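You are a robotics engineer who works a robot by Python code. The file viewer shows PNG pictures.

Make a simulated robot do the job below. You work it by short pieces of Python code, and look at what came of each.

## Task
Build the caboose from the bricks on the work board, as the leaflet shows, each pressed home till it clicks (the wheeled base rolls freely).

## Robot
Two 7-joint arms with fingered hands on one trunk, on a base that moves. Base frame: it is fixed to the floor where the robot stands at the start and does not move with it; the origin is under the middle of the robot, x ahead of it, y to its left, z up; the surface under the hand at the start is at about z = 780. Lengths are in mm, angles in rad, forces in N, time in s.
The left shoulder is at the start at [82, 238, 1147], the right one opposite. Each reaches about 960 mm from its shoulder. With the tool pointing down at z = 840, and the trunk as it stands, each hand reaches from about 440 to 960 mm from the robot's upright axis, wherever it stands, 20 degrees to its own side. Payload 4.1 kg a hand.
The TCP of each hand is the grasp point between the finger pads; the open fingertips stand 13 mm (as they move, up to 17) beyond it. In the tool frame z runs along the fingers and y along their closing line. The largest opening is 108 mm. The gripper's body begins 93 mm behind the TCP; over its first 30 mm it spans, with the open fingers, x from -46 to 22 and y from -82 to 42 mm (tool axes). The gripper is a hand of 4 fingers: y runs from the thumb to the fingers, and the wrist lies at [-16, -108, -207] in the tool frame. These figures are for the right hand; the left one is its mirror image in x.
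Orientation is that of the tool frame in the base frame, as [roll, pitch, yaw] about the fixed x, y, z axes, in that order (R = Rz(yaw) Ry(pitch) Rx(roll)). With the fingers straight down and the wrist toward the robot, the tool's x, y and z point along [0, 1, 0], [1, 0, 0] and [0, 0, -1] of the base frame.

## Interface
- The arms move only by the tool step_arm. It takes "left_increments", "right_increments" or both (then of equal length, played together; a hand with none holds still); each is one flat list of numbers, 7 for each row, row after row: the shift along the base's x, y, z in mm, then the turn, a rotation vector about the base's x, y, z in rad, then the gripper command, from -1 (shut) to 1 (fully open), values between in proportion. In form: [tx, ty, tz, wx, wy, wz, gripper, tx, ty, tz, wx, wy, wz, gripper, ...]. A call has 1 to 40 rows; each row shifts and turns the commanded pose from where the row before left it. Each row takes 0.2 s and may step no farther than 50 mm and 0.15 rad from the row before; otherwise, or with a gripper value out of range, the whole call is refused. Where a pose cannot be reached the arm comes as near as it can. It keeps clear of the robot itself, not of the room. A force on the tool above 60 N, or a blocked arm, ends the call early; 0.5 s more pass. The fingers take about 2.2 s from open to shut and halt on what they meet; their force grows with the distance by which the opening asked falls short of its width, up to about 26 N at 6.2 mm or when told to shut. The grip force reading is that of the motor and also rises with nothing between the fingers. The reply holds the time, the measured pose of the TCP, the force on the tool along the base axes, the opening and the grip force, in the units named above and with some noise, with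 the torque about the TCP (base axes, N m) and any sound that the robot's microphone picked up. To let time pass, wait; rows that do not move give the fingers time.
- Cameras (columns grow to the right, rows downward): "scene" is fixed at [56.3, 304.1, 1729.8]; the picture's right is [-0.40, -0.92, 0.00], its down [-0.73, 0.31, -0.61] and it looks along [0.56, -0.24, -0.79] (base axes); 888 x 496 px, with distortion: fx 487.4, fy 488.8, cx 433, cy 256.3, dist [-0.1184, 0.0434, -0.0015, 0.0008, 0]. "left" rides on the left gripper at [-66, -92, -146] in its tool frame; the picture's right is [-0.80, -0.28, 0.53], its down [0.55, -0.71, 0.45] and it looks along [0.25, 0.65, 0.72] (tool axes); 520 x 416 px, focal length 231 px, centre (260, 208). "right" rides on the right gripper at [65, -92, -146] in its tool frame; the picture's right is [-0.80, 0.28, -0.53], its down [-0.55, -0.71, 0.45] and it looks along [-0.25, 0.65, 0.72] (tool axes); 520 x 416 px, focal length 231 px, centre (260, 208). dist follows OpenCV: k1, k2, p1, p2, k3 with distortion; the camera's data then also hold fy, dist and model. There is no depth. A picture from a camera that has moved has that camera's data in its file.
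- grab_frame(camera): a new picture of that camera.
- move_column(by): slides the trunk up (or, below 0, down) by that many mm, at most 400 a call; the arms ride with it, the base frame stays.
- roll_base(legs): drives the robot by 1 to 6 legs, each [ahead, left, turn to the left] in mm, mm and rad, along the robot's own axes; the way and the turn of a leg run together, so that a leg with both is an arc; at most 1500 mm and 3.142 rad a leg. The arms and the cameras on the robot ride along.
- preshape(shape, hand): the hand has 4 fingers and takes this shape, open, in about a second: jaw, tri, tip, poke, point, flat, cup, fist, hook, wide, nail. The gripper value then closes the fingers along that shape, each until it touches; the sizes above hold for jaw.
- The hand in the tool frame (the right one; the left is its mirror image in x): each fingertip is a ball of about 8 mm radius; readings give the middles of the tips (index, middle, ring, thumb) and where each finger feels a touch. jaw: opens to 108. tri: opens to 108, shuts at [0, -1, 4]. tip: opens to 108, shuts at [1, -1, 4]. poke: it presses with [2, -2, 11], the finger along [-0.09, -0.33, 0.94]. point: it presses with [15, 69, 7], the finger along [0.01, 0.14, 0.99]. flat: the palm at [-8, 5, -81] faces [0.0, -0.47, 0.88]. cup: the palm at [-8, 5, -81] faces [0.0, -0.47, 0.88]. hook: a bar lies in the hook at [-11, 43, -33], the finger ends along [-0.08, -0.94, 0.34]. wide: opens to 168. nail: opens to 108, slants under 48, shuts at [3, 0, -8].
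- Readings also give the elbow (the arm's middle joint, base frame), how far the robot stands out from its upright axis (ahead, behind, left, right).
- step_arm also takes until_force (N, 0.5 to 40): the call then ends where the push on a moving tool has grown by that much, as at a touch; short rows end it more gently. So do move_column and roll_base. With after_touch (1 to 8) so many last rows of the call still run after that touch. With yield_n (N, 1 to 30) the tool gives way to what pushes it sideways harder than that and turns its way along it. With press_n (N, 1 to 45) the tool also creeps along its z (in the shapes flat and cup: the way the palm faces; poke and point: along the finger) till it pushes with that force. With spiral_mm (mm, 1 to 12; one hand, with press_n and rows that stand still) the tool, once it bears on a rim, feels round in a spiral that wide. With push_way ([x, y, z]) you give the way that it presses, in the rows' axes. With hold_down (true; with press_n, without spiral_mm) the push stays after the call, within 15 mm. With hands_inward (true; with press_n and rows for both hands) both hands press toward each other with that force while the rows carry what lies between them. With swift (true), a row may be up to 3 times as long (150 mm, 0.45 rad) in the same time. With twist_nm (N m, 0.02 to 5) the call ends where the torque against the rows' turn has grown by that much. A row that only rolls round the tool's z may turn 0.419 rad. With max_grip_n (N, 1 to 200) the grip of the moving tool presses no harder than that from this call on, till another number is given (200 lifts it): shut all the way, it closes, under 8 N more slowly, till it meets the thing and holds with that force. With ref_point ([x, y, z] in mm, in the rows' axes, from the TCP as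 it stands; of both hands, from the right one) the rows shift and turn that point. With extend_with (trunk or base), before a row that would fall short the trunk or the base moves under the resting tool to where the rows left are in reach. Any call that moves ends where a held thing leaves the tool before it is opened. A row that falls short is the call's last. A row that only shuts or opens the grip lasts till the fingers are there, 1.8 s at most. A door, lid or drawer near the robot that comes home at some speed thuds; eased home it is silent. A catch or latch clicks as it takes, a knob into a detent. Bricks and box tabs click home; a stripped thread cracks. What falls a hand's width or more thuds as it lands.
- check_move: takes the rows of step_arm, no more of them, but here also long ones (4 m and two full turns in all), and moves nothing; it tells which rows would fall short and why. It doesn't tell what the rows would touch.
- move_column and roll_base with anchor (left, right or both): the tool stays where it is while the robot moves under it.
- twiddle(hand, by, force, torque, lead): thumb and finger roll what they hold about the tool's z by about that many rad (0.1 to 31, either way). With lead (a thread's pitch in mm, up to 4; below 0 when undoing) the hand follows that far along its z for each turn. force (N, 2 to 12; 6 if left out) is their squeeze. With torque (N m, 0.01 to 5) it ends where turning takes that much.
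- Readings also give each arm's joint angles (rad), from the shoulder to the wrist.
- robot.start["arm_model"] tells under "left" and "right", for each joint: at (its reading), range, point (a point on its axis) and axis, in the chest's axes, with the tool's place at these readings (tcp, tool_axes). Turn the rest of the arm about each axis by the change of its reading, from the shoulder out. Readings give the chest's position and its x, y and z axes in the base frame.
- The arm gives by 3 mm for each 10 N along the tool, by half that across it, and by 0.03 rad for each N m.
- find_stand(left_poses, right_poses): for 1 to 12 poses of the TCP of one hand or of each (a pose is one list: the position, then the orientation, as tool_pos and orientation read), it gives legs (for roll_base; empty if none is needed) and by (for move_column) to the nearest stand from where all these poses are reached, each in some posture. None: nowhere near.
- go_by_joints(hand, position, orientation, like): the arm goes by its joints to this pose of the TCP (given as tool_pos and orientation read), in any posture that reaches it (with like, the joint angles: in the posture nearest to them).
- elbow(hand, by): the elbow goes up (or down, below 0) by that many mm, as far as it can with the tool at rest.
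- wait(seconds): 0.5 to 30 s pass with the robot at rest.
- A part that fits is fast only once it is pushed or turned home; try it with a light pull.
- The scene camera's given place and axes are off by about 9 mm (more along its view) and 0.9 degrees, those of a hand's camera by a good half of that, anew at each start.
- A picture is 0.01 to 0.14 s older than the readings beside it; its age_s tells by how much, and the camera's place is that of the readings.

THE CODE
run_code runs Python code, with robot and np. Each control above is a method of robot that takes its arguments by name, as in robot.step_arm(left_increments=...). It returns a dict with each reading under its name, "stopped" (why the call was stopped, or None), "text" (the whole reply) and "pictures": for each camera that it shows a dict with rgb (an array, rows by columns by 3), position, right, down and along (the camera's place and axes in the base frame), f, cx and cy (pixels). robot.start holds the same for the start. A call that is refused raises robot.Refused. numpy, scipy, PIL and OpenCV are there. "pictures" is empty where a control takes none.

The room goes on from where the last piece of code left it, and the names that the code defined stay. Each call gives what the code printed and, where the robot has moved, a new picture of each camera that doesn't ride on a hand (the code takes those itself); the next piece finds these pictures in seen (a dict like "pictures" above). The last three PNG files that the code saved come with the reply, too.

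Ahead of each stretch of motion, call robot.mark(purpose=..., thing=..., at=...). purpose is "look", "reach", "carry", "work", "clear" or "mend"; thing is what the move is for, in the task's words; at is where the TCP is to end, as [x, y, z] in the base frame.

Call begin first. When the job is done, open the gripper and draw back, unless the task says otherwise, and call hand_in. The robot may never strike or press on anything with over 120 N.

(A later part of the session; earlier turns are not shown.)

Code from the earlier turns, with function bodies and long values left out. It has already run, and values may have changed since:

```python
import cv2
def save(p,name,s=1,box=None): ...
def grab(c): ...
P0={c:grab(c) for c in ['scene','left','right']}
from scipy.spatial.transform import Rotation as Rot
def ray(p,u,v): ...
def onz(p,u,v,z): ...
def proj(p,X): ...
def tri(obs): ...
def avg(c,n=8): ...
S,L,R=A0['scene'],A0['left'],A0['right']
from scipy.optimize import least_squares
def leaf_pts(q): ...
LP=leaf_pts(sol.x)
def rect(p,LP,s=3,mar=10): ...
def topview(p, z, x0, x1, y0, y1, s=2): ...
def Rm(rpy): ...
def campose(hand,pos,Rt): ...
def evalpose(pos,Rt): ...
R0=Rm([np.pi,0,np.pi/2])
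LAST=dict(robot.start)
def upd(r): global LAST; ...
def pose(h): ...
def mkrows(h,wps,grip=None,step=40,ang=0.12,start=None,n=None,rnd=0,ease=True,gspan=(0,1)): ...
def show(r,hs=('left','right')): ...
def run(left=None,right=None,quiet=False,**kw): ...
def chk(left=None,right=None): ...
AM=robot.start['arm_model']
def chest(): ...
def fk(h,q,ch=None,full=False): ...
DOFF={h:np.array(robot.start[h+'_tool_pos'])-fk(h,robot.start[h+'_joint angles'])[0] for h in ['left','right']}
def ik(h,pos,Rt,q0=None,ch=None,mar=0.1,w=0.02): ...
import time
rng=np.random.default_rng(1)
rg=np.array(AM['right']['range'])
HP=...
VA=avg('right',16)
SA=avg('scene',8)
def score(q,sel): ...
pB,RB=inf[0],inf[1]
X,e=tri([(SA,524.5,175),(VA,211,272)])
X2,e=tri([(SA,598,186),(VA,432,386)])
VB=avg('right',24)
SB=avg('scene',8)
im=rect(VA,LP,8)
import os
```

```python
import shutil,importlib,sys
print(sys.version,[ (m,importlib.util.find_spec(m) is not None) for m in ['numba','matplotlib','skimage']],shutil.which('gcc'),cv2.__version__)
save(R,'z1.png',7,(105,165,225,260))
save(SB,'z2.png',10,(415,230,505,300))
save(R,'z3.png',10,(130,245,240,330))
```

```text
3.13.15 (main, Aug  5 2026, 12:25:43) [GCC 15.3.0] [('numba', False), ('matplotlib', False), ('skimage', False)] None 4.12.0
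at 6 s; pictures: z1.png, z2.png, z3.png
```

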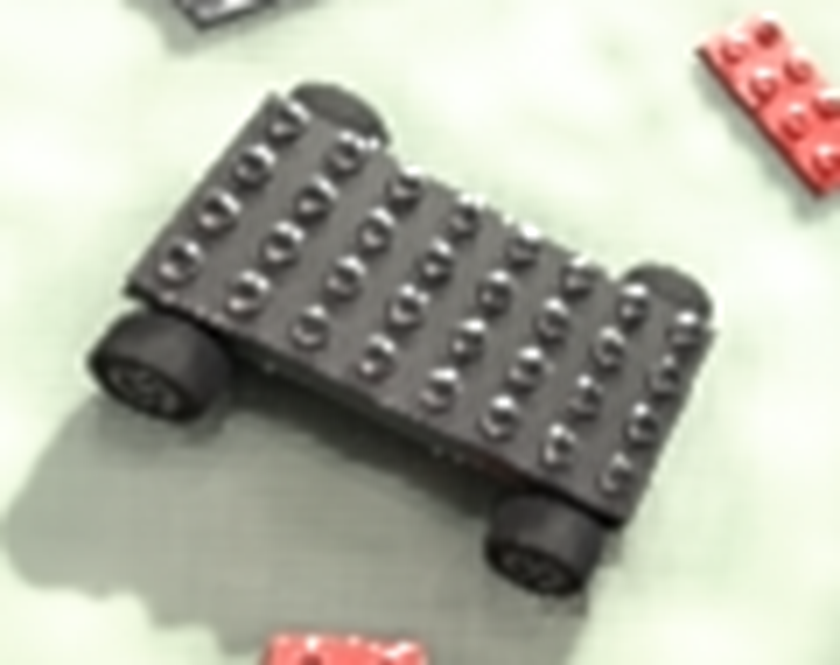

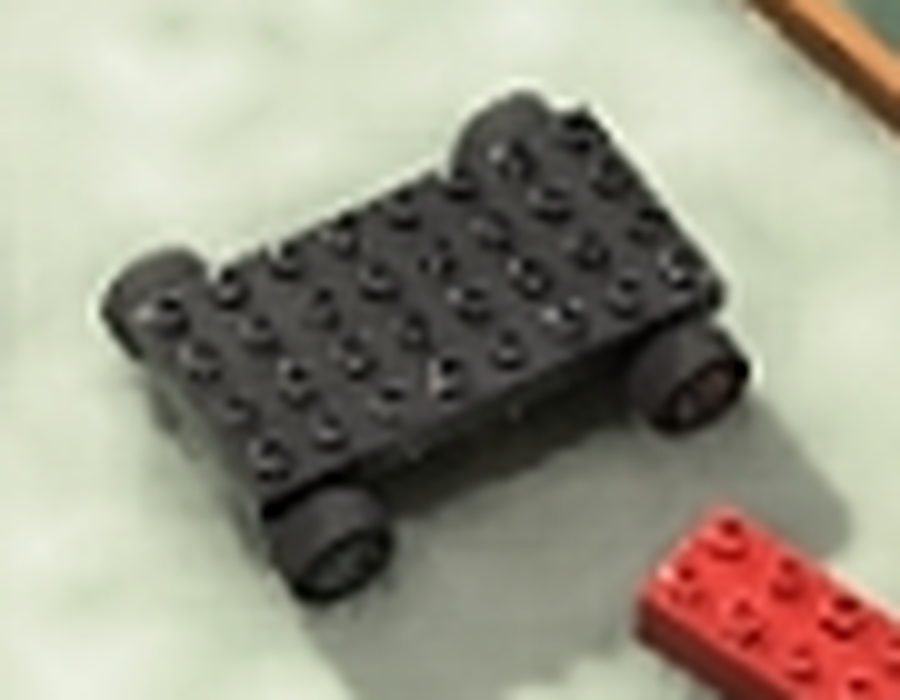

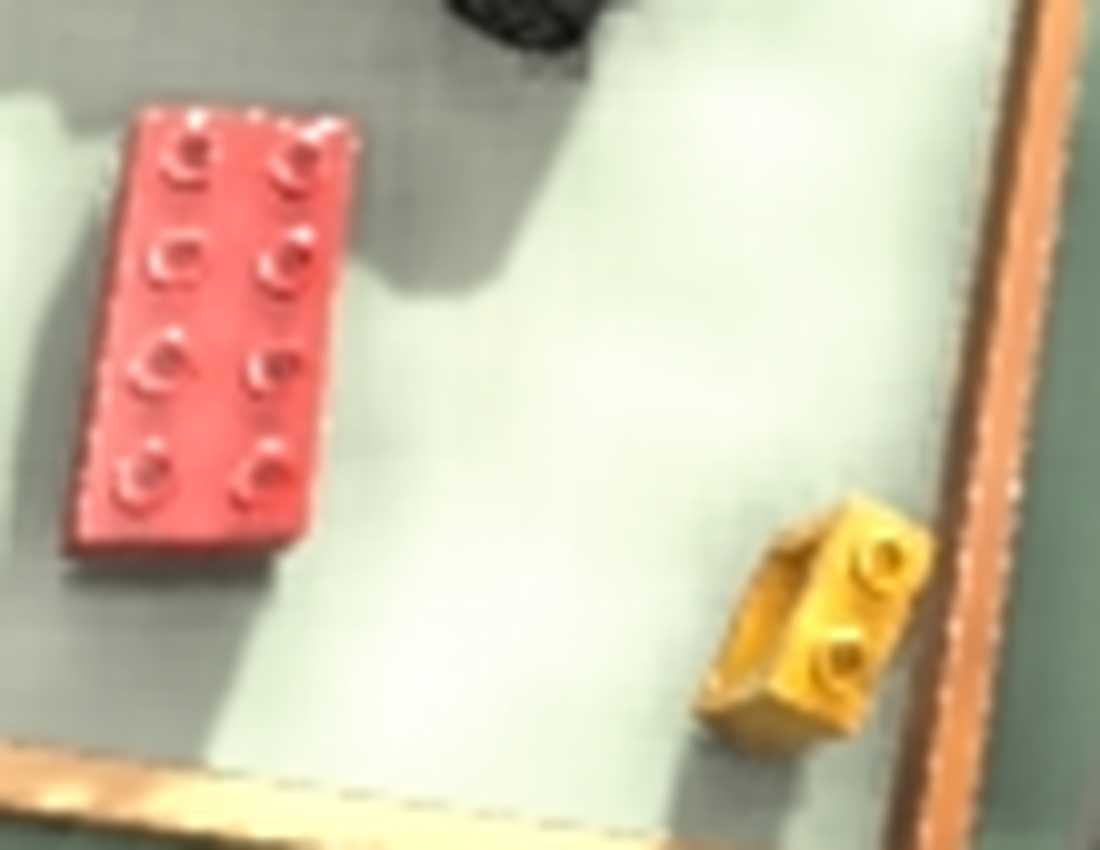

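```python
src=r'''
import numpy as np, cv2
from scipy.spatial.transform import Rotation as Rot
G=dict(pitch=16.,gap=.1,sr=4.8,sh=3.6,hr=3.0,Hb=32.,wr=14.,wy0=35.,wy1=47.,wx=48.)
KIND={'p44':(4,4,6.4),'p24':(4,2,6.4),'b24':(4,2,19.2),'b22':(2,2,19.2),'win':(2,1,38.4),'rnd':(1,1,19.2),'base':(8,4,0)}
def Rz(a): return Rot.from_euler('z',a).as_matrix()
def height(kind): return G['Hb'] if kind=='base' else KIND[kind][2]
def prims(kind):
    nx,ny,h=KIND[kind];P=G['pitch'];a=nx*P/2-G['gap'];b=ny*P/2-G['gap'];o=[]
    if kind=='base':
        h=G['Hb'];o.append(('box',(-a,-b,h-6.4),(a,b,h),0));o.append(('box',(-a+1,-b+3,G['wr']-4),(a-1,b-3,h-6.4),20))
        for sx in(-1,1):
            for sy in(-1,1): o.append(('wheel',(sx*G['wx'],0,G['wr']),G['wr'],min(sy*G['wy0'],sy*G['wy1']),max(sy*G['wy0'],sy*G['wy1']),13))
    elif kind=='rnd': o.append(('cyl',(0,0,0),7.8,0,h,13,0))
    elif kind=='win':
        o+=[('box',(-a,-b,0),(a,b,h),0,'win')]
    else: o.append(('box',(-a,-b,0),(a,b,h),0))
    for i in range(nx):
        for j in range(ny): o.append(('cyl',((i-(nx-1)/2)*P,(j-(ny-1)/2)*P,0),G['sr'],h,h+G['sh'],5,G['hr']))
    return o
def proj(p,X):
    X=np.atleast_2d(np.array(X,float))-p['position']
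    c=np.stack([X@p['right'],X@p['down'],X@p['along']],1)
    x=c[:,0]/c[:,2];y=c[:,1]/c[:,2]
    if p.get('dist') is not None:
        k1,k2,p1,p2,k3=p['dist'];r2=x*x+y*y;g=1+k1*r2+k2*r2*r2+k3*r2**3
        x,y=x*g+2*p1*x*y+p2*(r2+2*x*x),y*g+p1*(r2+2*y*y)+2*p2*x*y
    return np.stack([p['cx']+p['f']*x,p['cy']+p.get('fy',p['f'])*y],1)
def corners(lo,hi): return np.array([[x,y,z] for x in(lo[0],hi[0]) for y in(lo[1],hi[1]) for z in(lo[2],hi[2])],float)
def bounds(pr):
    if pr[0]=='box': return corners(pr[1],pr[2])
    c,r=pr[1],pr[2]
    if pr[0]=='cyl': return corners((c[0]-r,c[1]-r,pr[3]),(c[0]+r,c[1]+r,pr[4]))
    return corners((c[0]-r,pr[3],c[2]-r),(c[0]+r,pr[4],c[2]+r))
def roi_of(cam,parts,mar=6):
    uv=np.concatenate([proj(cam,np.concatenate([bounds(q) for q in prims(k)])@R.T+t) for k,R,t in parts])
    H,W=cam['rgb'].shape[:2]
    return (int(max(0,uv[:,0].min()-mar)),int(max(0,uv[:,1].min()-mar)),int(min(W,uv[:,0].max()+mar+1)),int(min(H,uv[:,1].max()+mar+1)))
class View:
    def __init__(s,cam,roi,ss=3):
        s.cam,s.roi,s.ss=cam,roi,ss
        u=roi[0]+(np.arange((roi[2]-roi[0])*ss)+.5)/ss-.5;v=roi[1]+(np.arange((roi[3]-roi[1])*ss)+.5)/ss-.5
        U,V=np.meshgrid(u,v)
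        j=np.random.default_rng(0).uniform(-.5,.5,(2,)+U.shape)/ss;U=U+j[0];V=V+j[1]
        if cam.get('dist') is not None:
            K=np.array([[cam['f'],0,cam['cx']],[0,cam['fy'],cam['cy']],[0,0,1.]])
            xy=cv2.undistortPoints(np.stack([U,V],-1).reshape(-1,1,2),K,np.array(cam['dist'],float)).reshape(U.shape+(2,));x,y=xy[...,0],xy[...,1]
        else: x,y=(U-cam['cx'])/cam['f'],(V-cam['cy'])/cam['f']
        s.D=(x[...,None]*cam['right']+y[...,None]*cam['down']+cam['along']).astype(np.float32)
    def render(s,parts,start=None,id0=0):
        H,W=s.D.shape[:2]
        if start is None: Z=np.full((H,W),1e9,np.float32);Lb=np.full((H,W),-1,np.int32)
        else: Z,Lb=start[0].copy(),start[1].copy()
        for pi,(kind,R,t) in enumerate(parts):
            o=(R.T@(s.cam['position']-t)).astype(np.float32);Rf=R.astype(np.float32);prs=prims(kind)
            uvs=proj(s.cam,np.concatenate([bounds(q) for q in prs])@R.T+t).reshape(-1,8,2)
            lo=np.floor((uvs.min(1)-s.roi[:2]+.5)*s.ss-1).astype(int);hi=np.ceil((uvs.max(1)-s.roi[:2]+.5)*s.ss+1).astype(int)
            for q,l,h in zip(prs,lo,hi):
                x0,y0,x1,y1=max(l[0],0),max(l[1],0),min(h[0],W),min(h[1],H)
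                if x1<=x0 or y1<=y0: continue
                d=s.D[y0:y1,x0:x1]@Rf;d[np.abs(d)<1e-7]=1e-7
                if q[0]=='box':
                    a=(np.array(q[1],np.float32)-o)/d;b=(np.array(q[2],np.float32)-o)/d
                    tn=np.minimum(a,b);tf=np.maximum(a,b)
                    T=np.maximum(np.maximum(tn[...,0],tn[...,1]),tn[...,2]);hit=T<np.minimum(np.minimum(tf[...,0],tf[...,1]),tf[...,2])
                    c=q[3]+np.where(T==tn[...,2],0,np.where(T==tn[...,0],1,2))
                    if len(q)>4:
                        X=o[0]+T*d[...,0];Zz=o[2]+T*d[...,2]
                        c=np.where((c==2)&(np.abs(X)<12.5)&(Zz>5)&(Zz<34),np.where(Zz>20,3,4),c)
                else:
                    if q[0]=='cyl': oo=o-np.array(q[1],np.float32);dd=d;cb=q[5];hr=q[6]
                    else: oo=(o-np.array(q[1],np.float32))[[0,2,1]];dd=d[...,[0,2,1]];cb=q[5];hr=8.
                    r,z0,z1=q[2],q[3],q[4]
                    A=dd[...,0]**2+dd[...,1]**2;B=dd[...,0]*oo[0]+dd[...,1]*oo[1];C=oo[0]**2+oo[1]**2-r*r
                    di=B*B-A*C;sq=np.sqrt(np.maximum(di,0));t0=(-B-sq)/A;t1=(-B+sq)/A
                    a=(z0-oo[2])/dd[...,2];b=(z1-oo[2])/dd[...,2];tz=np.minimum(a,b)
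                    T=np.maximum(t0,tz);hit=(di>0)&(T<np.minimum(t1,np.maximum(a,b)))
                    X=oo[0]+T*dd[...,0];Y=oo[1]+T*dd[...,1]
                    sd=(X*oo[1]-Y*oo[0])/(r*np.hypot(oo[0],oo[1]))
                    c=cb+np.where(tz>=t0,np.where(X*X+Y*Y<hr*hr,1,0),np.where(sd<-.45,2,np.where(sd>.45,4,3)))
                zz=Z[y0:y1,x0:x1];m=hit&(T<zz)&(T>0)
                zz[m]=T[m];Lb[y0:y1,x0:x1][m]=(c+32*(pi+id0))[m]
        return Z,Lb
    def cover(s,Lb,labs,sig):
        H,W=Lb.shape;h,w=H//s.ss,W//s.ss
        lut=np.zeros(max(Lb.max(),labs.max())+2,np.int64);lut[labs+1]=np.arange(len(labs))
        if not hasattr(s,'pix'): s.pix=((np.arange(H)//s.ss)[:,None]*w+(np.arange(W)//s.ss)[None,:])
        C=np.bincount((lut[Lb+1]*(h*w)+s.pix).ravel(),minlength=len(labs)*h*w).reshape(len(labs),h,w).astype(np.float32)/s.ss**2
        return np.stack([cv2.GaussianBlur(c,(0,0),sig) for c in C])
def fit(cam,build,x0,steps,others=(),mask=None,prior=None,sigs=(2.,1.2,.7,.7,.7),ss=3,front=(),verbose=False):
    """build(x)->list of (kind,R,t). others: parts that only hide. prior=(x,sd)"""
    x=np.array(x0,float);steps=np.array(steps,float)
    roi=roi_of(cam,build(x),9)
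    if roi[2]-roi[0]<12 or roi[3]-roi[1]<12: return None
    vw=View(cam,roi,ss);I0=cam['rgb'][roi[1]:roi[3],roi[0]:roi[2]].astype(np.float32)
    M=np.ones(I0.shape[:2],bool) if mask is None else ~(mask[roi[1]:roi[3],roi[0]:roi[2]]>0)
    n=len(build(x));st=vw.render(list(others),id0=n) if len(others) else None
    h,w=M.shape;gx,gy=np.meshgrid(np.linspace(-1,1,w),np.linspace(-1,1,h))
    for it,sig in enumerate(sigs):
        ex=np.sqrt(max(sig*sig-.49,0));I=cv2.GaussianBlur(I0,(0,0),ex) if ex>.2 else I0
        Z,Lb=vw.render(build(x),st)
        labs,cn=np.unique(Lb,return_counts=True);labs=np.r_[-1,labs[(labs>=0)&(cn>2*ss*ss)]]
        C=vw.cover(Lb,labs,sig)
        own=C[(labs>=0)&(labs<32*n)].sum(0);fg=1-C[0]
        out=(cv2.dilate((fg>.04).astype(np.uint8),np.ones((3,3),np.uint8) if sig>1 else np.ones((1,1),np.uint8))==0).astype(np.float32)
        BG=(cv2.GaussianBlur(I*out[...,None],(0,0),1.5)+1e-3*cv2.GaussianBlur(I*out[...,None],(0,0),6))/(cv2.GaussianBlur(out,(0,0),1.5)+1e-3*cv2.GaussianBlur(out,(0,0),6)+1e-9)[...,None]
        sel=M&(own>.06)
        if sel.sum()<30: return None
        big=[i for i in range(1,len(labs)) if C[i][sel].sum()>60]
        def basis(C): return np.concatenate([C[1:,sel],C[big][:,sel]*gx[sel],C[big][:,sel]*gy[sel]]).T
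        A=basis(C);Y=I[sel]-C[0][sel][:,None]*BG[sel];wt=np.ones(len(Y))
        for k in range(3):
            Aw=A*wt[:,None];col=np.linalg.solve(Aw.T@A+1e-2*np.eye(A.shape[1]),Aw.T@Y)
            res=Y-A@col;e=np.linalg.norm(res,axis=1);sc=max(np.median(e)*2.,6);wt=1/(1+(e/sc)**2)
        J=[]
        for i in range(len(x)):
            pr=[]
            for sg in(1,-1):
                xx=x.copy();xx[i]+=sg*steps[i]*max(1,sig)
                Cc=vw.cover(vw.render(build(xx),st)[1],labs,sig);pr.append(basis(Cc)@col+Cc[0][sel][:,None]*BG[sel])
            j=(pr[0]-pr[1])/(2*steps[i]*max(1,sig))
            j=j-A@np.linalg.solve((A*wt[:,None]).T@A+1e-2*np.eye(A.shape[1]),(A*wt[:,None]).T@j)
            J.append(j.ravel())
        J=np.array(J).T;W3=np.repeat(wt,3)/(sc*sc*3.)
        Hh=J.T@(J*W3[:,None]);g=J.T@(W3*res.ravel());H0=Hh.copy()
        if prior is not None:
            pw=1/np.array(prior[1],float)**2;Hh=Hh+np.diag(pw);g=g+pw*(np.array(prior[0])-x)
        dx=np.linalg.solve(Hh+np.diag(1e-3/steps**2),g)*1.25
        dx/=max(1,np.abs(dx/steps).max()/(5*sig));x=x+dx
        if verbose: print(it,sig,x,sc)
    pred=I.copy();pred[sel]=Y*0+A@col+C[0][sel][:,None]*BG[sel]
    return dict(x=x,sd=np.sqrt(np.diag(np.linalg.inv(Hh+1e-9*np.eye(len(x))))),H=H0,sc=sc,roi=roi,pred=pred,I=I0,last=dx,n=int(sel.sum()))
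def overlay(cam,parts,roi=None,s=5,mask=None,col=(0,255,255)):
    if roi is None: roi=roi_of(cam,parts,10)
    vw=View(cam,roi,s)
    u=roi[0]+(np.arange((roi[2]-roi[0])*s)+.5)/s-.5;v=roi[1]+(np.arange((roi[3]-roi[1])*s)+.5)/s-.5
    U,V=np.meshgrid(u,v)
    if cam.get('dist') is None: vw.D=(((U-cam['cx'])/cam['f'])[...,None]*cam['right']+((V-cam['cy'])/cam['f'])[...,None]*cam['down']+cam['along']).astype(np.float32)
    Lb=vw.render(parts)[1];c=Lb%32
    Lb=np.where((Lb>=0)&(c>=7)&(c<=9),Lb-c,Lb);Lb=np.where((Lb>=0)&(c==6),Lb-1,Lb);Lb=np.where((Lb>=0)&((c==16)|(c==17)),Lb-c+15,Lb)
    im=cv2.remap(cam['rgb'],U.astype(np.float32),V.astype(np.float32),cv2.INTER_CUBIC)
    e=np.zeros(Lb.shape,bool);e[1:]|=Lb[1:]!=Lb[:-1];e[:,1:]|=Lb[:,1:]!=Lb[:,:-1]
    if mask is not None: e&=mask[np.clip(V.round().astype(int),0,mask.shape[0]-1),np.clip(U.round().astype(int),0,mask.shape[1]-1)]==0
    im[e]=(.35*im[e]+.65*np.array(col)).astype(np.uint8)
    return im
def tile(ims,W=1500):
    rows=[];cur=[];w=0
    for im in ims:
        if cur and w+im.shape[1]>W: rows.append(cur);cur=[];w=0
        cur.append(im);w+=im.shape[1]+4
    rows.append(cur);W=max(sum(i.shape[1]+4 for i in r) for r in rows)
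    out=np.zeros((sum(max(i.shape[0] for i in r)+4 for r in rows),W,3),np.uint8);y=0
    for r in rows:
        x=0
        for i in r: out[y:y+i.shape[0],x:x+i.shape[1]]=i;x+=i.shape[1]+4
        y+=max(i.shape[0] for i in r)+4
    return out
'''
open('bv.py','w').write(src)
sys.path.insert(0,os.getcwd())
import bv;importlib.reload(bv)
from bv import Rz
Z0=780.
def fromcorners(cam,kind,pts):
    # pts: two or more top corners in order round the top face, first edge along the long side
    X=np.array([onz(cam,u,v,Z0+bv.height(kind)) for u,v in pts])
    d=X[1]-X[0]+X[2]-X[3];return np.r_[X.mean(0)[:2],np.arctan2(d[1],d[0])]
def sc(x,y): return (260+(x+.5)/3.5-.5,150+(y+.5)/3.5-.5)
def lc(x,y): return (250+(x+.5)/4-.5,130+(y+.5)/4-.5)
KN=dict(base='base',g1='p44',g2='p44',g3='p24',k1='p44',k2='p44',w='b24',r1='b24',r2='b24',r3='b24',r4='b24',r5='b24',r6='b24',rp='p24',y='b22',w1='win',w2='win',gr1='rnd',gr2='rnd',ch='rnd')
init={}
for n,pts in dict(base=[(592,388),(750,316),(797,381),(636,455)],g1=[(298,266),(368,229),(414,285),(341,319)],g2=[(440,332),(528,330),(534,401),(439,404)],
  k1=[(297,421),(390,427),(373,504),(279,498)],k2=[(254,746),(353,713),(387,803),(288,838)],w=[(92,381),(138,432),(177,408),(133,358)],
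  r1=[(209,346),(266,286),(299,304),(244,364)],r2=[(458,238),(502,185),(535,199),(492,255)],r3=[(767,483),(843,535),(872,509),(798,458)],r4=[(139,977),(249,1012),(270,966),(161,928)],
  rp=[(616,224),(702,222),(704,255),(616,258)],w2=[(940,416),(966,446),(986,436),(962,405)]).items():
    init[n]=fromcorners(SB,KN[n],[sc(*p) for p in pts])
for n,pts in dict(r5=[(50,362),(108,280),(147,296),(88,380)],r6=[(192,550),(322,531),(330,596),(192,610)],g3=[(107,452),(214,431),(219,487),(109,504)],y=[(284,346),(330,313),(368,352),(323,388)],w1=[(188,268),(194,318),(222,314),(216,263)]).items():
    init[n]=fromcorners(L,KN[n],[lc(*p) for p in pts])
for n,p in dict(gr1=(468,565),gr2=(443,818),ch=(188,803)).items(): init[n]=np.r_[onz(SB,*sc(*p),Z0+11)[:2],0]
for n in init: print(n,init[n])
def part(n,x,z=None): return (KN[n],Rz(x[2]),np.array([x[0],x[1],Z0 if z is None else z]))
t=time.time();f=bv.fit(SB,lambda x:[part('k1',x)],init['k1'],[.8,.8,.02],verbose=True);print(time.time()-t,f['sd'])
save(bv.overlay(SB,[part(n,x) for n,x in init.items()],s=4),'z1.png')
```

```text
base [670.57 -25.22  -1.47]
g1 [876.74 151.01  -1.37]
g2 [759.76  93.61  -1.94]
k1 [723.97 215.68  -2.05]
k2 [512.04 293.66  -1.6 ]
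w [822.86 327.12  -2.82]
r1 [849.42 233.23  -0.95]
r2 [875.24  39.69  -0.91]
r3 [563.9  -66.    -2.69]
r4 [418.78 389.79  -2.27]
rp [819.28 -67.22  -1.94]
w2 [ 564.58 -171.53   -3.05]
r5 [795.06 429.19  -1.09]
r6 [617.43 407.04  -1.95]
g3 [698.83 432.8   -1.96]
y [700.51 323.58  -1.46]
w1 [760.26 359.56   2.81]
gr1 [610.66 161.99   0.  ]
gr2 [455.67 236.05   0.  ]
ch [522.51 371.93   0.  ]
0 2.0 [723.   216.23  -2.06] 9.630714698105406
1 1.2 [722.85 216.15  -2.07] 15.696921647018769
2 0.7 [723.39 216.02  -2.07] 40.34252541206813
3 0.7 [723.7  216.04  -2.07] 37.558826781191456
4 0.7 [723.78 216.11  -2.07] 37.21993729006535
0.3252594470977783 [0.21 0.23 0.01]
at 6 s; pictures: z1.png
```

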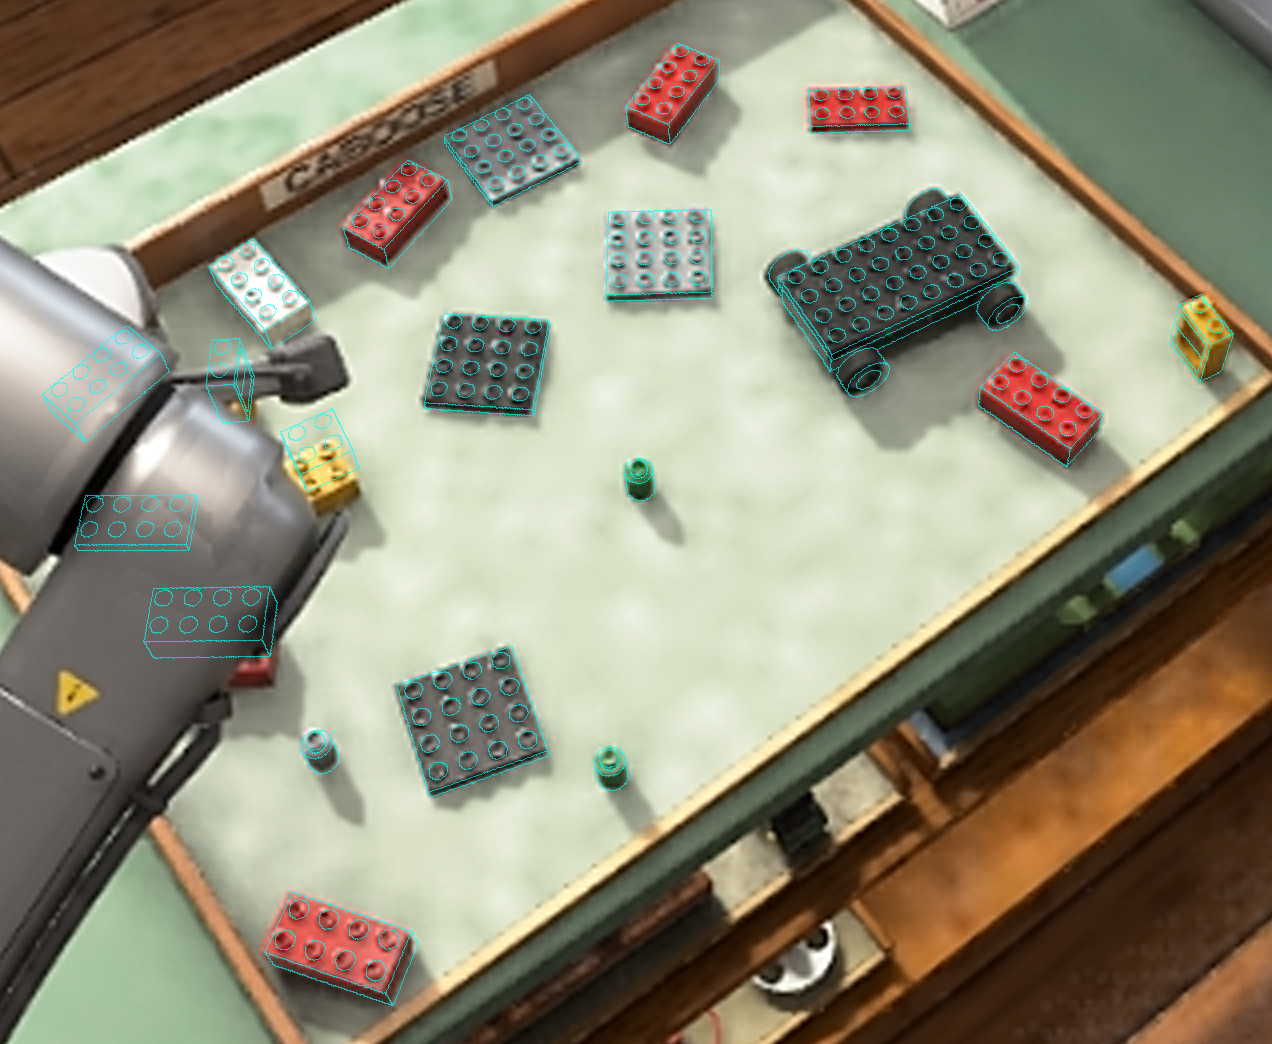

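```python
CC={c:np.zeros(6) for c in ['scene','left','right']}
def camR(p): return np.array([p['right'],p['down'],p['along']],float).T
def ortho(M):
    u,s,vt=np.linalg.svd(M);return u@vt
def cor(p,c,d=None):
    d=CC[c] if d is None else d
    Rc=ortho(camR(p));q=dict(p);q['position']=np.array(p['position'],float)+Rc@d[3:];Rn=Rc@Rot.from_rotvec(d[:3]).as_matrix()
    q['right'],q['down'],q['along']=Rn.T;return q
POS={n:np.array(x,float) for n,x in init.items()}
OBS=[]   # (raw cam, camname, key, uv centre, angle, sd px, sd angle)
def feat(cam,n,x,z0,Hb=None):
    h=bv.height(KN[n]) if (Hb is None or KN[n]!='base') else Hb
    if KN[n]=='rnd': h=12
    c=np.array([x[0],x[1],z0+h]);e=np.array([np.cos(x[2]),np.sin(x[2]),0])*10
    uv=bv.proj(cam,[c,c+e,c-e]);d=uv[1]-uv[2];return uv[0],np.arctan2(d[1],d[0])
def wrap(a,per=2*np.pi): return (a+per/2)%per-per/2
KEYN={}  # key -> piece name (a key is one resting place of a piece)
def nm(k): return KEYN.get(k,k)
def ba(verbose=True,extra=None):
    global Z0
    keys=sorted({o[2] for o in OBS});cams=['scene','left','right']
    x0=np.r_[np.concatenate([CC[c] for c in cams]),Z0,bv.G['Hb'],np.concatenate([POS[k] for k in keys])]
    ki={k:20+3*i for i,k in enumerate(keys)}
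    def f(x):
        r=[];cache={}
        for p,c,k,uv,an,sd,sa in OBS:
            if id(p) not in cache: cache[id(p)]=cor(p,c,x[6*cams.index(c):6*cams.index(c)+6])
            u,a=feat(cache[id(p)],nm(k),x[ki[k]:ki[k]+3],x[18],x[19])
            r+=[(u[0]-uv[0])/sd,(u[1]-uv[1])/sd,wrap(a-an)/sa if KN[nm(k)]!='rnd' else x[ki[k]+2]]
        r+=list(x[:6]/[.011,.011,.011,6,6,9])+list(x[6:12]/[.007,.007,.007,3.5,3.5,4.5])+list(x[12:18]/[.007,.007,.007,3.5,3.5,4.5])
        r+=[(x[18]-ZPRI[0])/ZPRI[1],(x[19]-HPRI[0])/HPRI[1]]
        if extra: r+=list(extra(x,ki))
        return np.array(r)
    s=least_squares(f,x0,x_scale=np.r_[np.tile([.01]*3+[3]*3,3),3,3,np.tile([2,2,.02],len(keys))],loss='soft_l1',f_scale=2.,max_nfev=30)
    x=s.x;cov=np.linalg.pinv(s.jac.T@s.jac);sd=np.sqrt(np.diag(cov))
    for i,c in enumerate(cams): CC[c]=x[6*i:6*i+6].copy()
    Z0=x[18];bv.G['Hb']=x[19]
    for k in keys: POS[k]=x[ki[k]:ki[k]+3].copy()
    rr_=f(x)[:3*len(OBS)].reshape(-1,3)
    if verbose:
        for i,c in enumerate(cams): print(c,'mrad',CC[c][:3]*1000,'mm',CC[c][3:],'sd',sd[6*i:6*i+3]*1000,sd[6*i+3:6*i+6])
        print('Z0 %.2f (%.2f) Hb %.2f (%.2f)'%(Z0,sd[18],x[19],sd[19]),'rms',np.sqrt((rr_**2).mean(0)))
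        for o,r_ in zip(OBS,rr_):
            if np.abs(r_).max()>2.5: print('  big',o[1],o[2],r_)
    return s
ZPRI=(780,5);HPRI=(32,5)
rough={'left':dict(k1=(371,177),k2=(406.5,291),g2=(417,131.5),g1=(360.5,122),r1=(332,145),r2=(403,87),rp=(472,67),w=(303,174),r4=(383.5,385.5),gr1=(439.5,199),gr2=(475,311),ch=(353.5,305),y=(331.5,217.5)),
 'right':dict(k1=(59.5,119.5),g2=(136.5,150.5),g1=(146,108),r1=(104,80),r2=(191,135),rp=(218,179.5),w=(45,51),r3=(151,277),w2=(215,306),gr1=(31,174),base=(165,209)),
 }
VIEW0={'scene':SB,'left':L,'right':R}
scn=['base','g1','g2','k1','k2','w','r1','r2','r3','r4','rp','w2','gr1','gr2','ch']
for n in scn:
    u,a=feat(SB,n,POS[n],Z0);OBS.append((SB,'scene',n,u,a,.7,.05))
OBS.append((SB,'scene','y',np.array(sc(187,557)),0,1.5,100))
for c in rough:
    for n,uv in rough[c].items(): OBS.append((VIEW0[c],c,n,np.array(uv,float),0,1.,100))
for n in ['r5','r6','g3','w1','y']:
    u,a=feat(L,n,POS[n],Z0);OBS.append((L,'left',n,u,a,.7,.05))
s=ba()
def measure(p,c,k,mask=None,others=(),sd=.25,x0=None,ret=False):
    cam=cor(p,c);n=nm(k);x0=POS[k] if x0 is None else x0
    mm=np.linalg.norm(cam['position']-np.r_[x0[:2],Z0])/cam['f']*.35
    if KN[n]=='rnd':
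        f=bv.fit(cam,lambda x:[part(n,np.r_[x,0])],x0[:2],[mm,mm],mask=mask,others=others)
        if f: f['x']=np.r_[f['x'],0]
    else: f=bv.fit(cam,lambda x:[part(n,x)],x0,[mm,mm,mm/25],mask=mask,others=others)
    if f is None: return None
    u,a=feat(cam,n,f['x'],Z0);hl=bv.KIND[KN[n]][0]*8/(mm/.35)
    f['obs']=(p,c,k,u,a,sd,max(sd*.8/hl,.004));f['cam']=cam
    return f
vis={'scene':scn,'left':list(rough['left'])+['r5','r6','g3','w1'],'right':list(rough['right'])}
OBS2=[];ims={}
for c in vis:
    ims[c]=[]
    for n in vis[c]:
        f=measure(VIEW0[c],c,n);OBS2.append(f['obs']);ims[c].append(bv.overlay(f['cam'],[part(n,f['x'])],s=5))
OBS=OBS2;s=ba()
for i,c in enumerate(ims): save(bv.tile(ims[c]),f'z{i+1}.png')
for n in POS: print(n,POS[n][:2],round(np.degrees(POS[n][2]),1))
```

```text
scene mrad [ 5.29 -0.16 10.78] mm [-0.97 -2.66  1.49] sd [5.03 4.92 5.02] [4.99 5.14 6.39]
left mrad [-2.08  0.98 -2.06] mm [-1.23  2.08 -2.83] sd [5.15 5.6  5.  ] [3.05 3.09 3.37]
right mrad [-1.83  2.2  -1.56] mm [0.25 1.22 6.21] sd [5.3  5.88 5.18] [3.09 3.01 3.73]
Z0 782.86 (4.28) Hb 38.87 (4.63) rms [0.43 0.32 0.01]
scene mrad [5.19 2.69 8.02] mm [-3.98 -4.89  1.35] sd [3.7  4.29 4.08] [4.23 3.95 6.15]
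left mrad [-0.32  6.49 -4.72] mm [-1.69  3.36 -1.57] sd [3.63 4.32 3.76] [2.91 2.98 3.23]
right mrad [ 3.33 -1.69 -0.29] mm [1.06 3.31 8.07] sd [3.7  4.27 4.  ] [2.97 2.98 3.53]
Z0 785.70 (4.50) Hb 32.57 (1.93) rms [0.48 0.67 0.22]
base [678.88 -25.66] -84.5
g1 [884.97 146.38] -80.2
g2 [769.69  90.66] -109.2
k1 [734.4  213.23] -119.6
k2 [523.31 292.89] -91.5
w [835.19 323.6 ] -163.6
r1 [863.16 230.24] -55.2
r2 [884.21  35.94] -50.1
r3 [570.19 -66.53] -154.4
r4 [430.31 389.99] -130.4
rp [828.5  -71.08] -111.3
w2 [ 569.96 -173.18] -181.1
r5 [785.32 429.25] -63.2
r6 [610.46 406.85] -110.8
g3 [690.57 431.29] -110.9
y [692.24 323.96] -82.2
w1 [752.12 358.81] 163.4
gr1 [620.35 160.14] -0.0
gr2 [466.21 235.21] -0.0
ch [535.06 370.75] -0.0
at 6 s; pictures: z1.png, z2.png, z3.png
```

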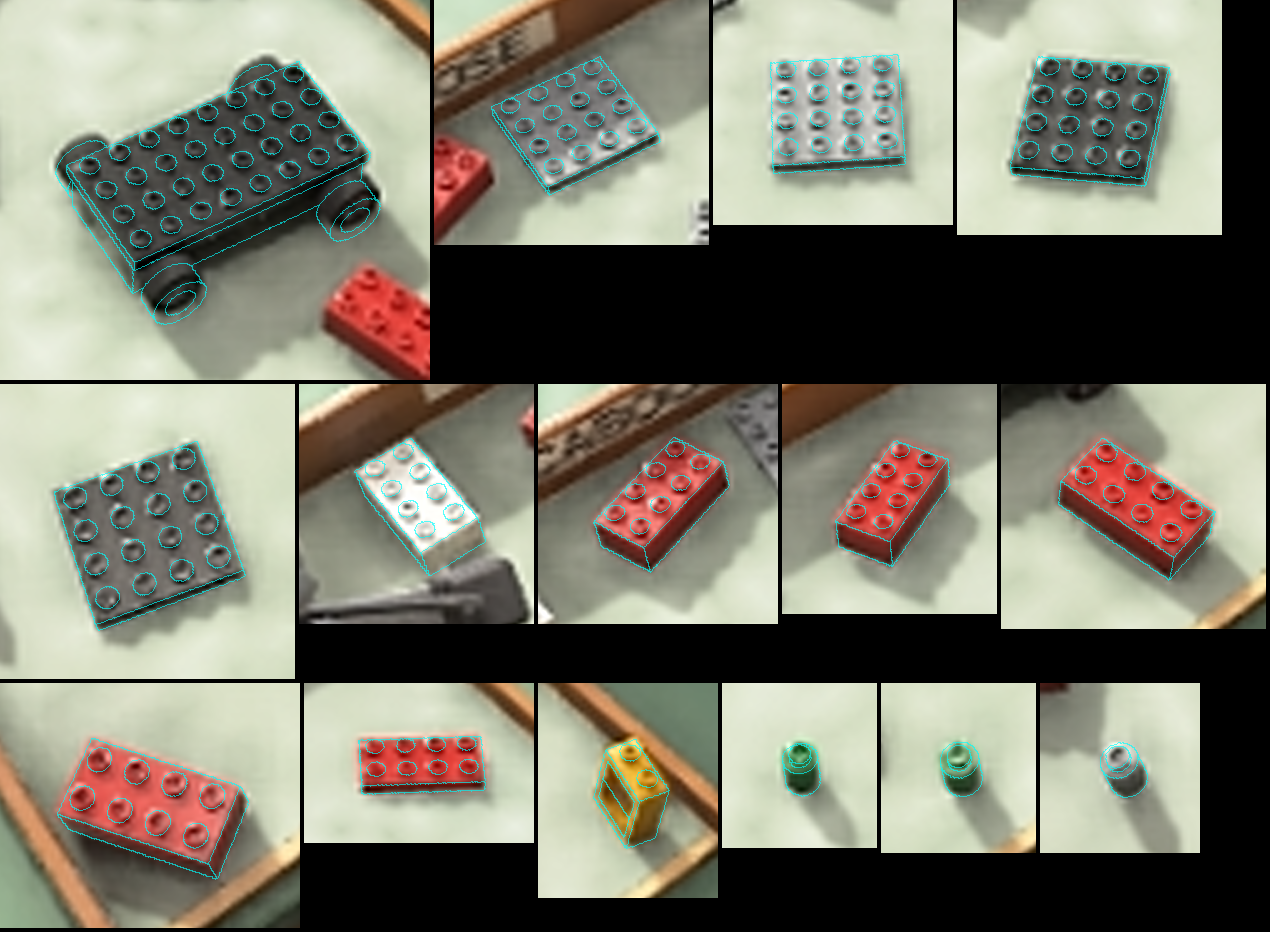

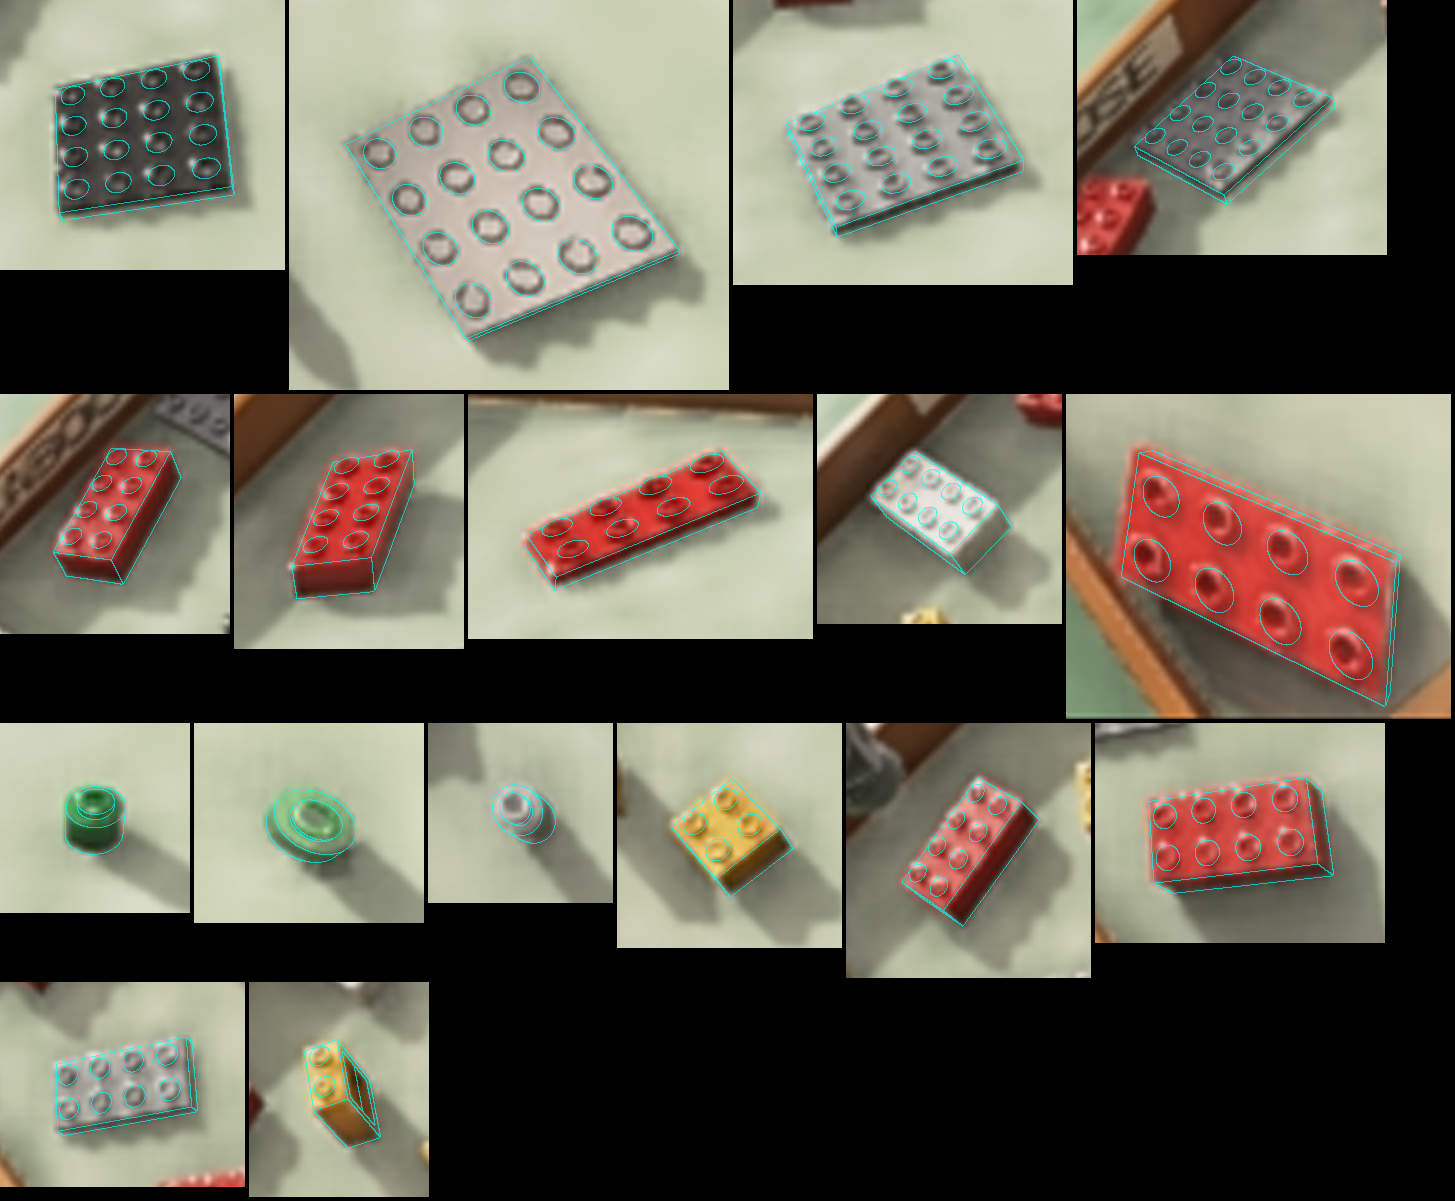

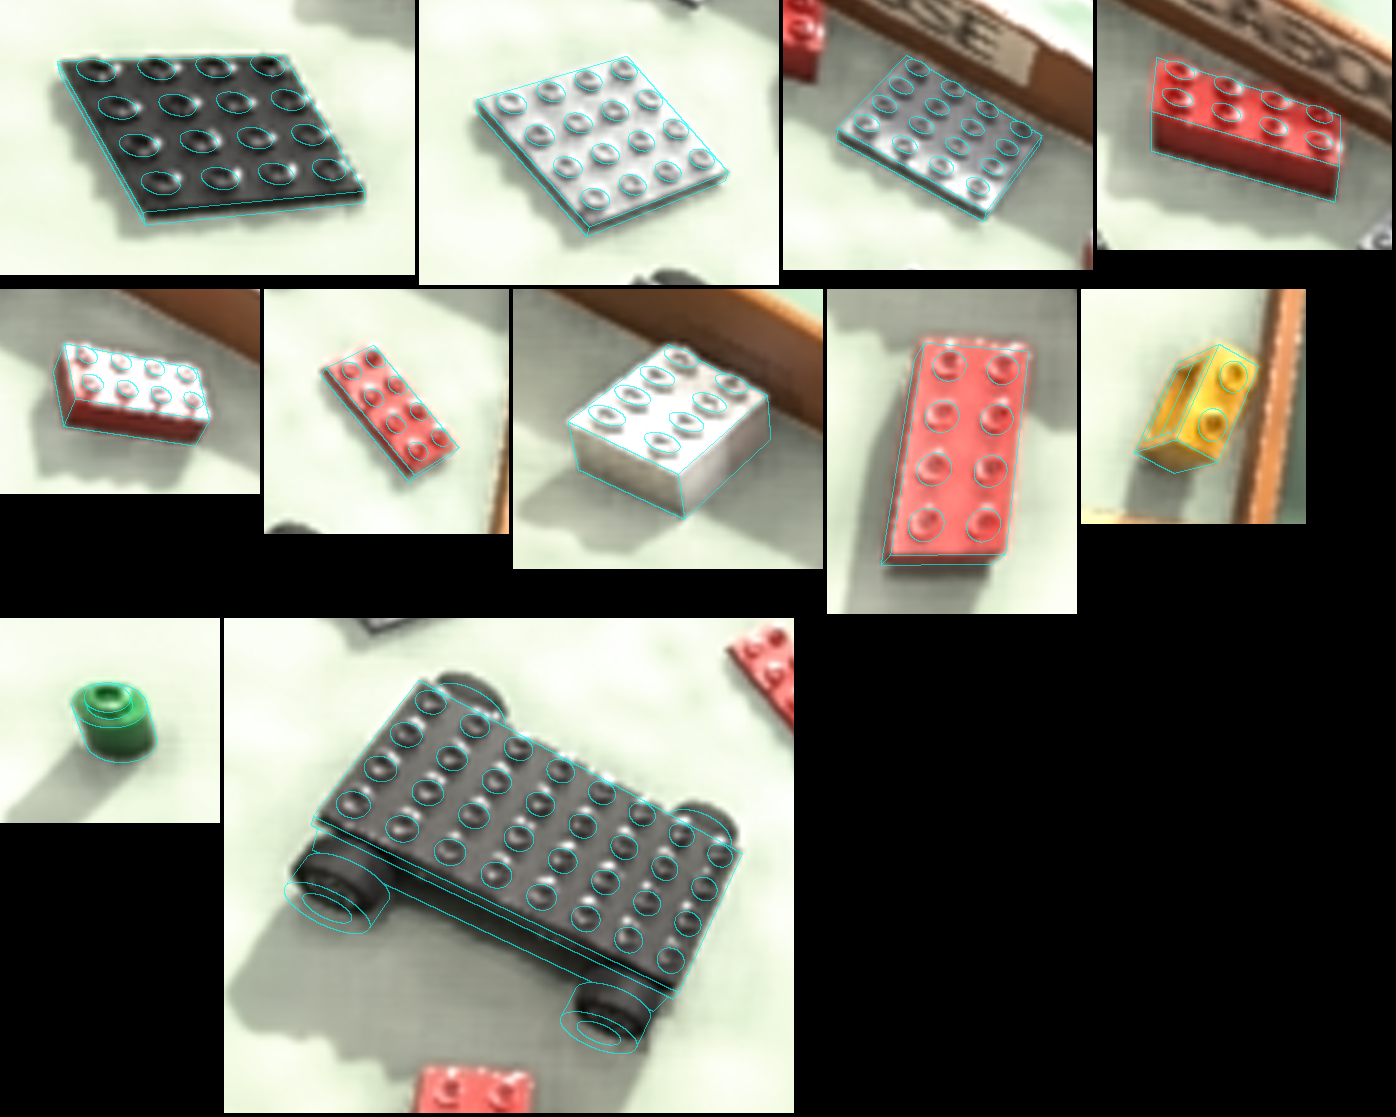

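```python
def cor(p,c,d=None):
    d=CC[c] if d is None else d
    Rc=ortho(camR(p));q=dict(p);q['position']=np.array(p['position'],float)+Rc@d[3:];Rn=Rc@Rot.from_rotvec(d[:3]).as_matrix()
    q['right'],q['down'],q['along']=Rn.T
    if c!='scene': q['cx']=259.5;q['cy']=207.5
    return q
bv.G['Hb']=32.5
s=ba()
def Ryaw(a,roll=0,pitch=0): return Rz(a)@Rot.from_euler('xy',[roll,pitch]).as_matrix()@R0
B=POS['base']
tg=np.array([[B[0]+dx,B[1]+dy,z] for dx in(-35,35) for dy in(-85,85) for z in(815,900)])
def score2(q):
    if (q<rg[:,0]+.35).any() or (q>rg[:,1]-.35).any() or q[3]<.8 or q[5]<.4: return -10,None
    p,Rt=fk('right',q);p=p+DOFF['right'];c=campose('right',p,Rt);uv=proj(c,tg)
    if ((tg-c['position'])@c['along']).min()<30: return -9,None
    pen=max(0,8-uv.min())+max(0,uv[:,0].max()-250)+max(0,uv[:,1].max()-400)
    W=p+HP@Rt.T
    pen+=max(0,W[:,1].max()+255)+max(0,840-W[:,2].min())+max(0,W[:,0].max()-800)
    d=c['position']-np.r_[B[:2],830];el=np.arcsin(d[2]/np.linalg.norm(d))
    return -pen*.02-np.linalg.norm(d)/300-abs(d[0])/400-.3*Rot.from_matrix(Rt@Ryaw(.4).T).magnitude(),(p,Rt,c,uv)
q=ik('right',np.array([680,-330,880.]),Ryaw(.5))[0];s_,inf=score2(q)
for it in range(4000):
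    qn=q+rng.normal(size=7)*rng.choice([.15,.06,.02])*(rng.random(7)<.6)
    sn,infn=score2(qn)
    if sn>s_: q,s_,inf=qn,sn,infn
print(s_,q,inf[0],Rot.from_matrix(inf[1]@R0.T).as_euler('xyz'),inf[2]['position'],inf[3].min(0),inf[3].max(0))
pP,RP=inf[0],inf[1]
r=chk(right=mkrows('right',[(pP,RP)]))
for n in POS:
    o=''
    for k in range(-2,3):
        a=wrap(POS[n][2],np.pi/2)+k*np.pi/2
        if abs(a)>2.2: continue
        lng='L' if abs(np.sin(a-POS[n][2]))<.5 else 's'
        o+=' %s%4d:'%(lng,np.degrees(a))
        for h,q0 in [('left',None),('right',[1.3,1,-.8,1.6,-1.9,1.4,-1.9])]:
            q,e1,e2=ik(h,np.r_[POS[n][:2],800],Ryaw(a),q0=q0)
            o+=(h[0]+'%.1f'%q[3]) if e1<1.5 and e2<.015 else ' -- '
    print('%5s'%n,POS[n][:2].round(),o)
```

```text
scene mrad [5.39 4.59 7.35] mm [-5.22 -4.66  1.28] sd [3.68 4.35 4.09] [4.32 3.92 6.13]
left mrad [ 1.01  5.71 -5.19] mm [-1.48  3.03 -2.17] sd [3.64 4.32 3.77] [2.9  2.93 3.26]
right mrad [ 3.85 -1.9  -1.1 ] mm [0.98 3.33 8.35] sd [3.72 4.27 4.  ] [2.96 2.98 3.55]
Z0 785.32 (4.47) Hb 32.51 (1.94) rms [0.47 0.67 0.22]
-1.822997133286811 [ 1.41  1.49 -1.61  1.86 -1.73  0.48 -2.57] [ 609.97 -291.98  917.69] [ 0.13 -0.12  0.29] [ 491.02 -278.56 1057.11] [ 9.67 15.21] [181.09 177.72]
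every row is in reach
right fingertips at the last pose, as now bent (base frame): [[665.0, -262.0, 924.0], [672.0, -280.0, 921.0], [677.0, -297.0, 923.0], [554.0, -312.0, 908.0]]
 base [679. -27.]  L -84:l1.4r0.8 s   5:l1.6r1.5 L  95:l0.9r1.1
   g1 [885. 145.]  L -80: --  --  s   9:l0.8 --  L  99: --  -- 
   g2 [769.  90.]  L-109: --  --  s -19:l1.5r0.7 L  70:l0.9 -- 
   k1 [734. 212.]  L-119:l0.6 --  s -29:l1.6 --  L  60:l1.4 -- 
   k2 [523. 292.]  L -91:l2.0 --  s  -1:l2.3r1.1 L  88: --  -- 
    w [835. 323.]  s -73: --  --  L  16:l1.2 --  s 106: --  -- 
   r1 [863. 229.]  L -55: --  --  s  34:l0.9 --  L 124: --  -- 
   r2 [884.  35.]  L -50: --  --  s  39: --  -- 
   r3 [570. -68.]  s -64:l1.9r1.6 L  25:l1.8r1.9 s 115: --  -- 
   r4 [430. 389.]  s -40:l2.4 --  L  49:l2.4r1.1
   rp [828. -72.]  L-111: --  --  s -21:l0.8r0.8 L  68: --  -- 
   w2 [ 570. -174.]  s -91:l1.6r1.5 L  -1:l1.6r2.0 s  88: --  -- 
   r5 [785. 428.]  L -63: --  --  s  26:l1.3 --  L 116: --  -- 
   r6 [610. 406.]  L-110:l1.3 --  s -20:l1.9 --  L  69:l1.9 -- 
   g3 [690. 430.]  L-110:l0.5 --  s -20:l1.6 --  L  69:l1.6 -- 
    y [692. 323.]  L -82:l1.3 --  s   7:l1.8 --  L  97:l1.5 -- 
   w1 [752. 358.]  s-106: --  --  L -16:l1.5 --  s  73:l1.3 -- 
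  gr1 [620. 159.]  s -90:l1.7 --  L   0:l2.1r1.3 s  90: -- r1.1
  gr2 [466. 234.]  s -90:l2.2 --  L   0:l2.4r1.5 s  90: --  -- 
   ch [535. 370.]  s -90:l1.8 --  L   0:l2.3 --  s  90:l2.2 --
at 6 s; pictures: scene
```

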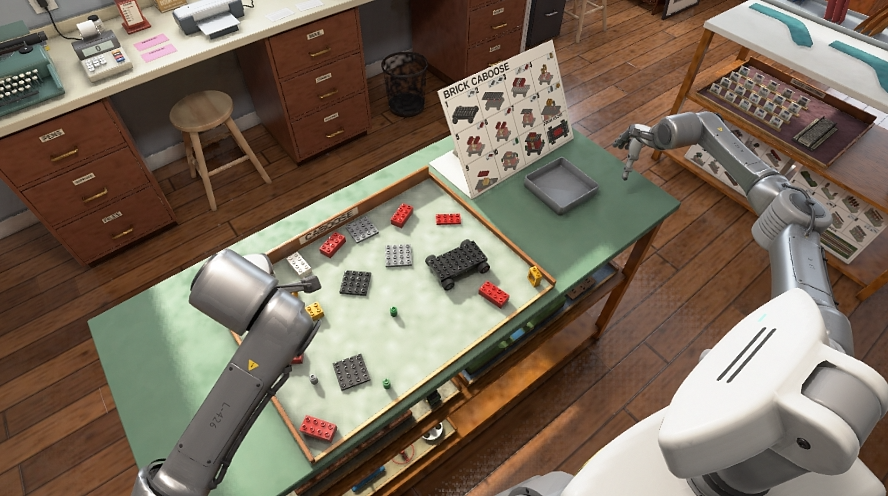

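```python
ch0=chest()
QL=np.array([.9,1.0,-.4,1.6,1.3,-1.3,.6]);QR=np.array([1.3,1,-.8,1.6,-1.9,1.4,-1.9])
def marg(h,q):
    r_=np.array(AM[h]['range']);m=np.minimum(q-r_[:,0],r_[:,1]-q);m[3]=min(m[3],(q[3]-.45));return m.min()
need=[('left','g1',9),('left','g3',69),('left','r1',-55),('left','r5',-63),('left','r6',69),('left','r4',49),('left','r2',-50),('left','k2',-1),('left','gr2',-30),('right','r2',-50),('right','r3',25),('right','rp',-21),('right','w2',-1),('right','r4',49)]
print([n[0][0]+n[1] for n in need])
for dx,dy,hd,dz in [(0,0,0,-120),(60,0,0,0),(80,0,0,0),(80,0,0,50),(100,0,0,50),(90,-40,0,30),(70,40,0,30),(100,40,.2,30),(60,0,-.15,30),(100,-20,.1,30)]:
    ch=(np.array([dx,dy,dz])+ch0[0],Rz(hd)@ch0[1]);o=[]
    for h,n,a in need:
        q,e1,e2=ik(h,np.r_[POS[n][:2],797],Ryaw(np.radians(a)),q0=QL if h=='left' else QR,ch=ch,mar=.03)
        o.append('%5.2f'%marg(h,q) if e1<1.5 and e2<.015 else '  -- ')
    print((dx,dy,hd,dz),' '.join(o))
```

```text
['lg1', 'lg3', 'lr1', 'lr5', 'lr6', 'lr4', 'lr2', 'lk2', 'lgr2', 'rr2', 'rr3', 'rrp', 'rw2', 'rr4']
(0, 0, 0, -120)  0.50  0.03  0.09  0.20  0.03   --    --   0.03   --    --   0.54  0.43  0.43  0.22
(60, 0, 0, 0)  0.75  0.13  0.61  0.62  0.03  0.03  0.48  0.03  0.03   --   0.40  0.44  0.30  0.13
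(80, 0, 0, 0)  0.72  0.07  0.75  0.64  0.03   --   0.63  0.03   --    --   0.34  0.43  0.24  0.11
(80, 0, 0, 50)  0.76  0.17  0.66  0.65  0.07  0.03  0.53  0.08  0.03   --   0.30  0.37  0.22  0.08
(100, 0, 0, 50)  0.77  0.16  0.79  0.71  0.04  0.03  0.67  0.04  0.03   --   0.27  0.36  0.20  0.07
(90, -40, 0, 30)  0.77  0.20  0.72  0.61  0.11  0.03  0.69  0.04  0.03   --   0.31  0.38  0.25   -- 
(70, 40, 0, 30)  0.71  0.09  0.66  0.71  0.03  0.03  0.42  0.05  0.03   --   0.38  0.41  0.29  0.20
(100, 40, 0.2, 30)  0.55  0.08  0.53  0.67  0.03  0.03  0.16  0.09  0.03  0.41  0.14  0.40  0.08  0.33
(60, 0, -0.15, 30)  0.75  0.16  0.77  0.68  0.08   --   0.69  0.03  0.03   --   0.41  0.41  0.31   -- 
(100, -20, 0.1, 30)  0.78  0.15  0.66  0.63  0.04  0.03  0.56  0.05  0.03 -0.04  0.26  0.38  0.15  0.12
at 6 s; pictures: none, as the robot has not moved
```

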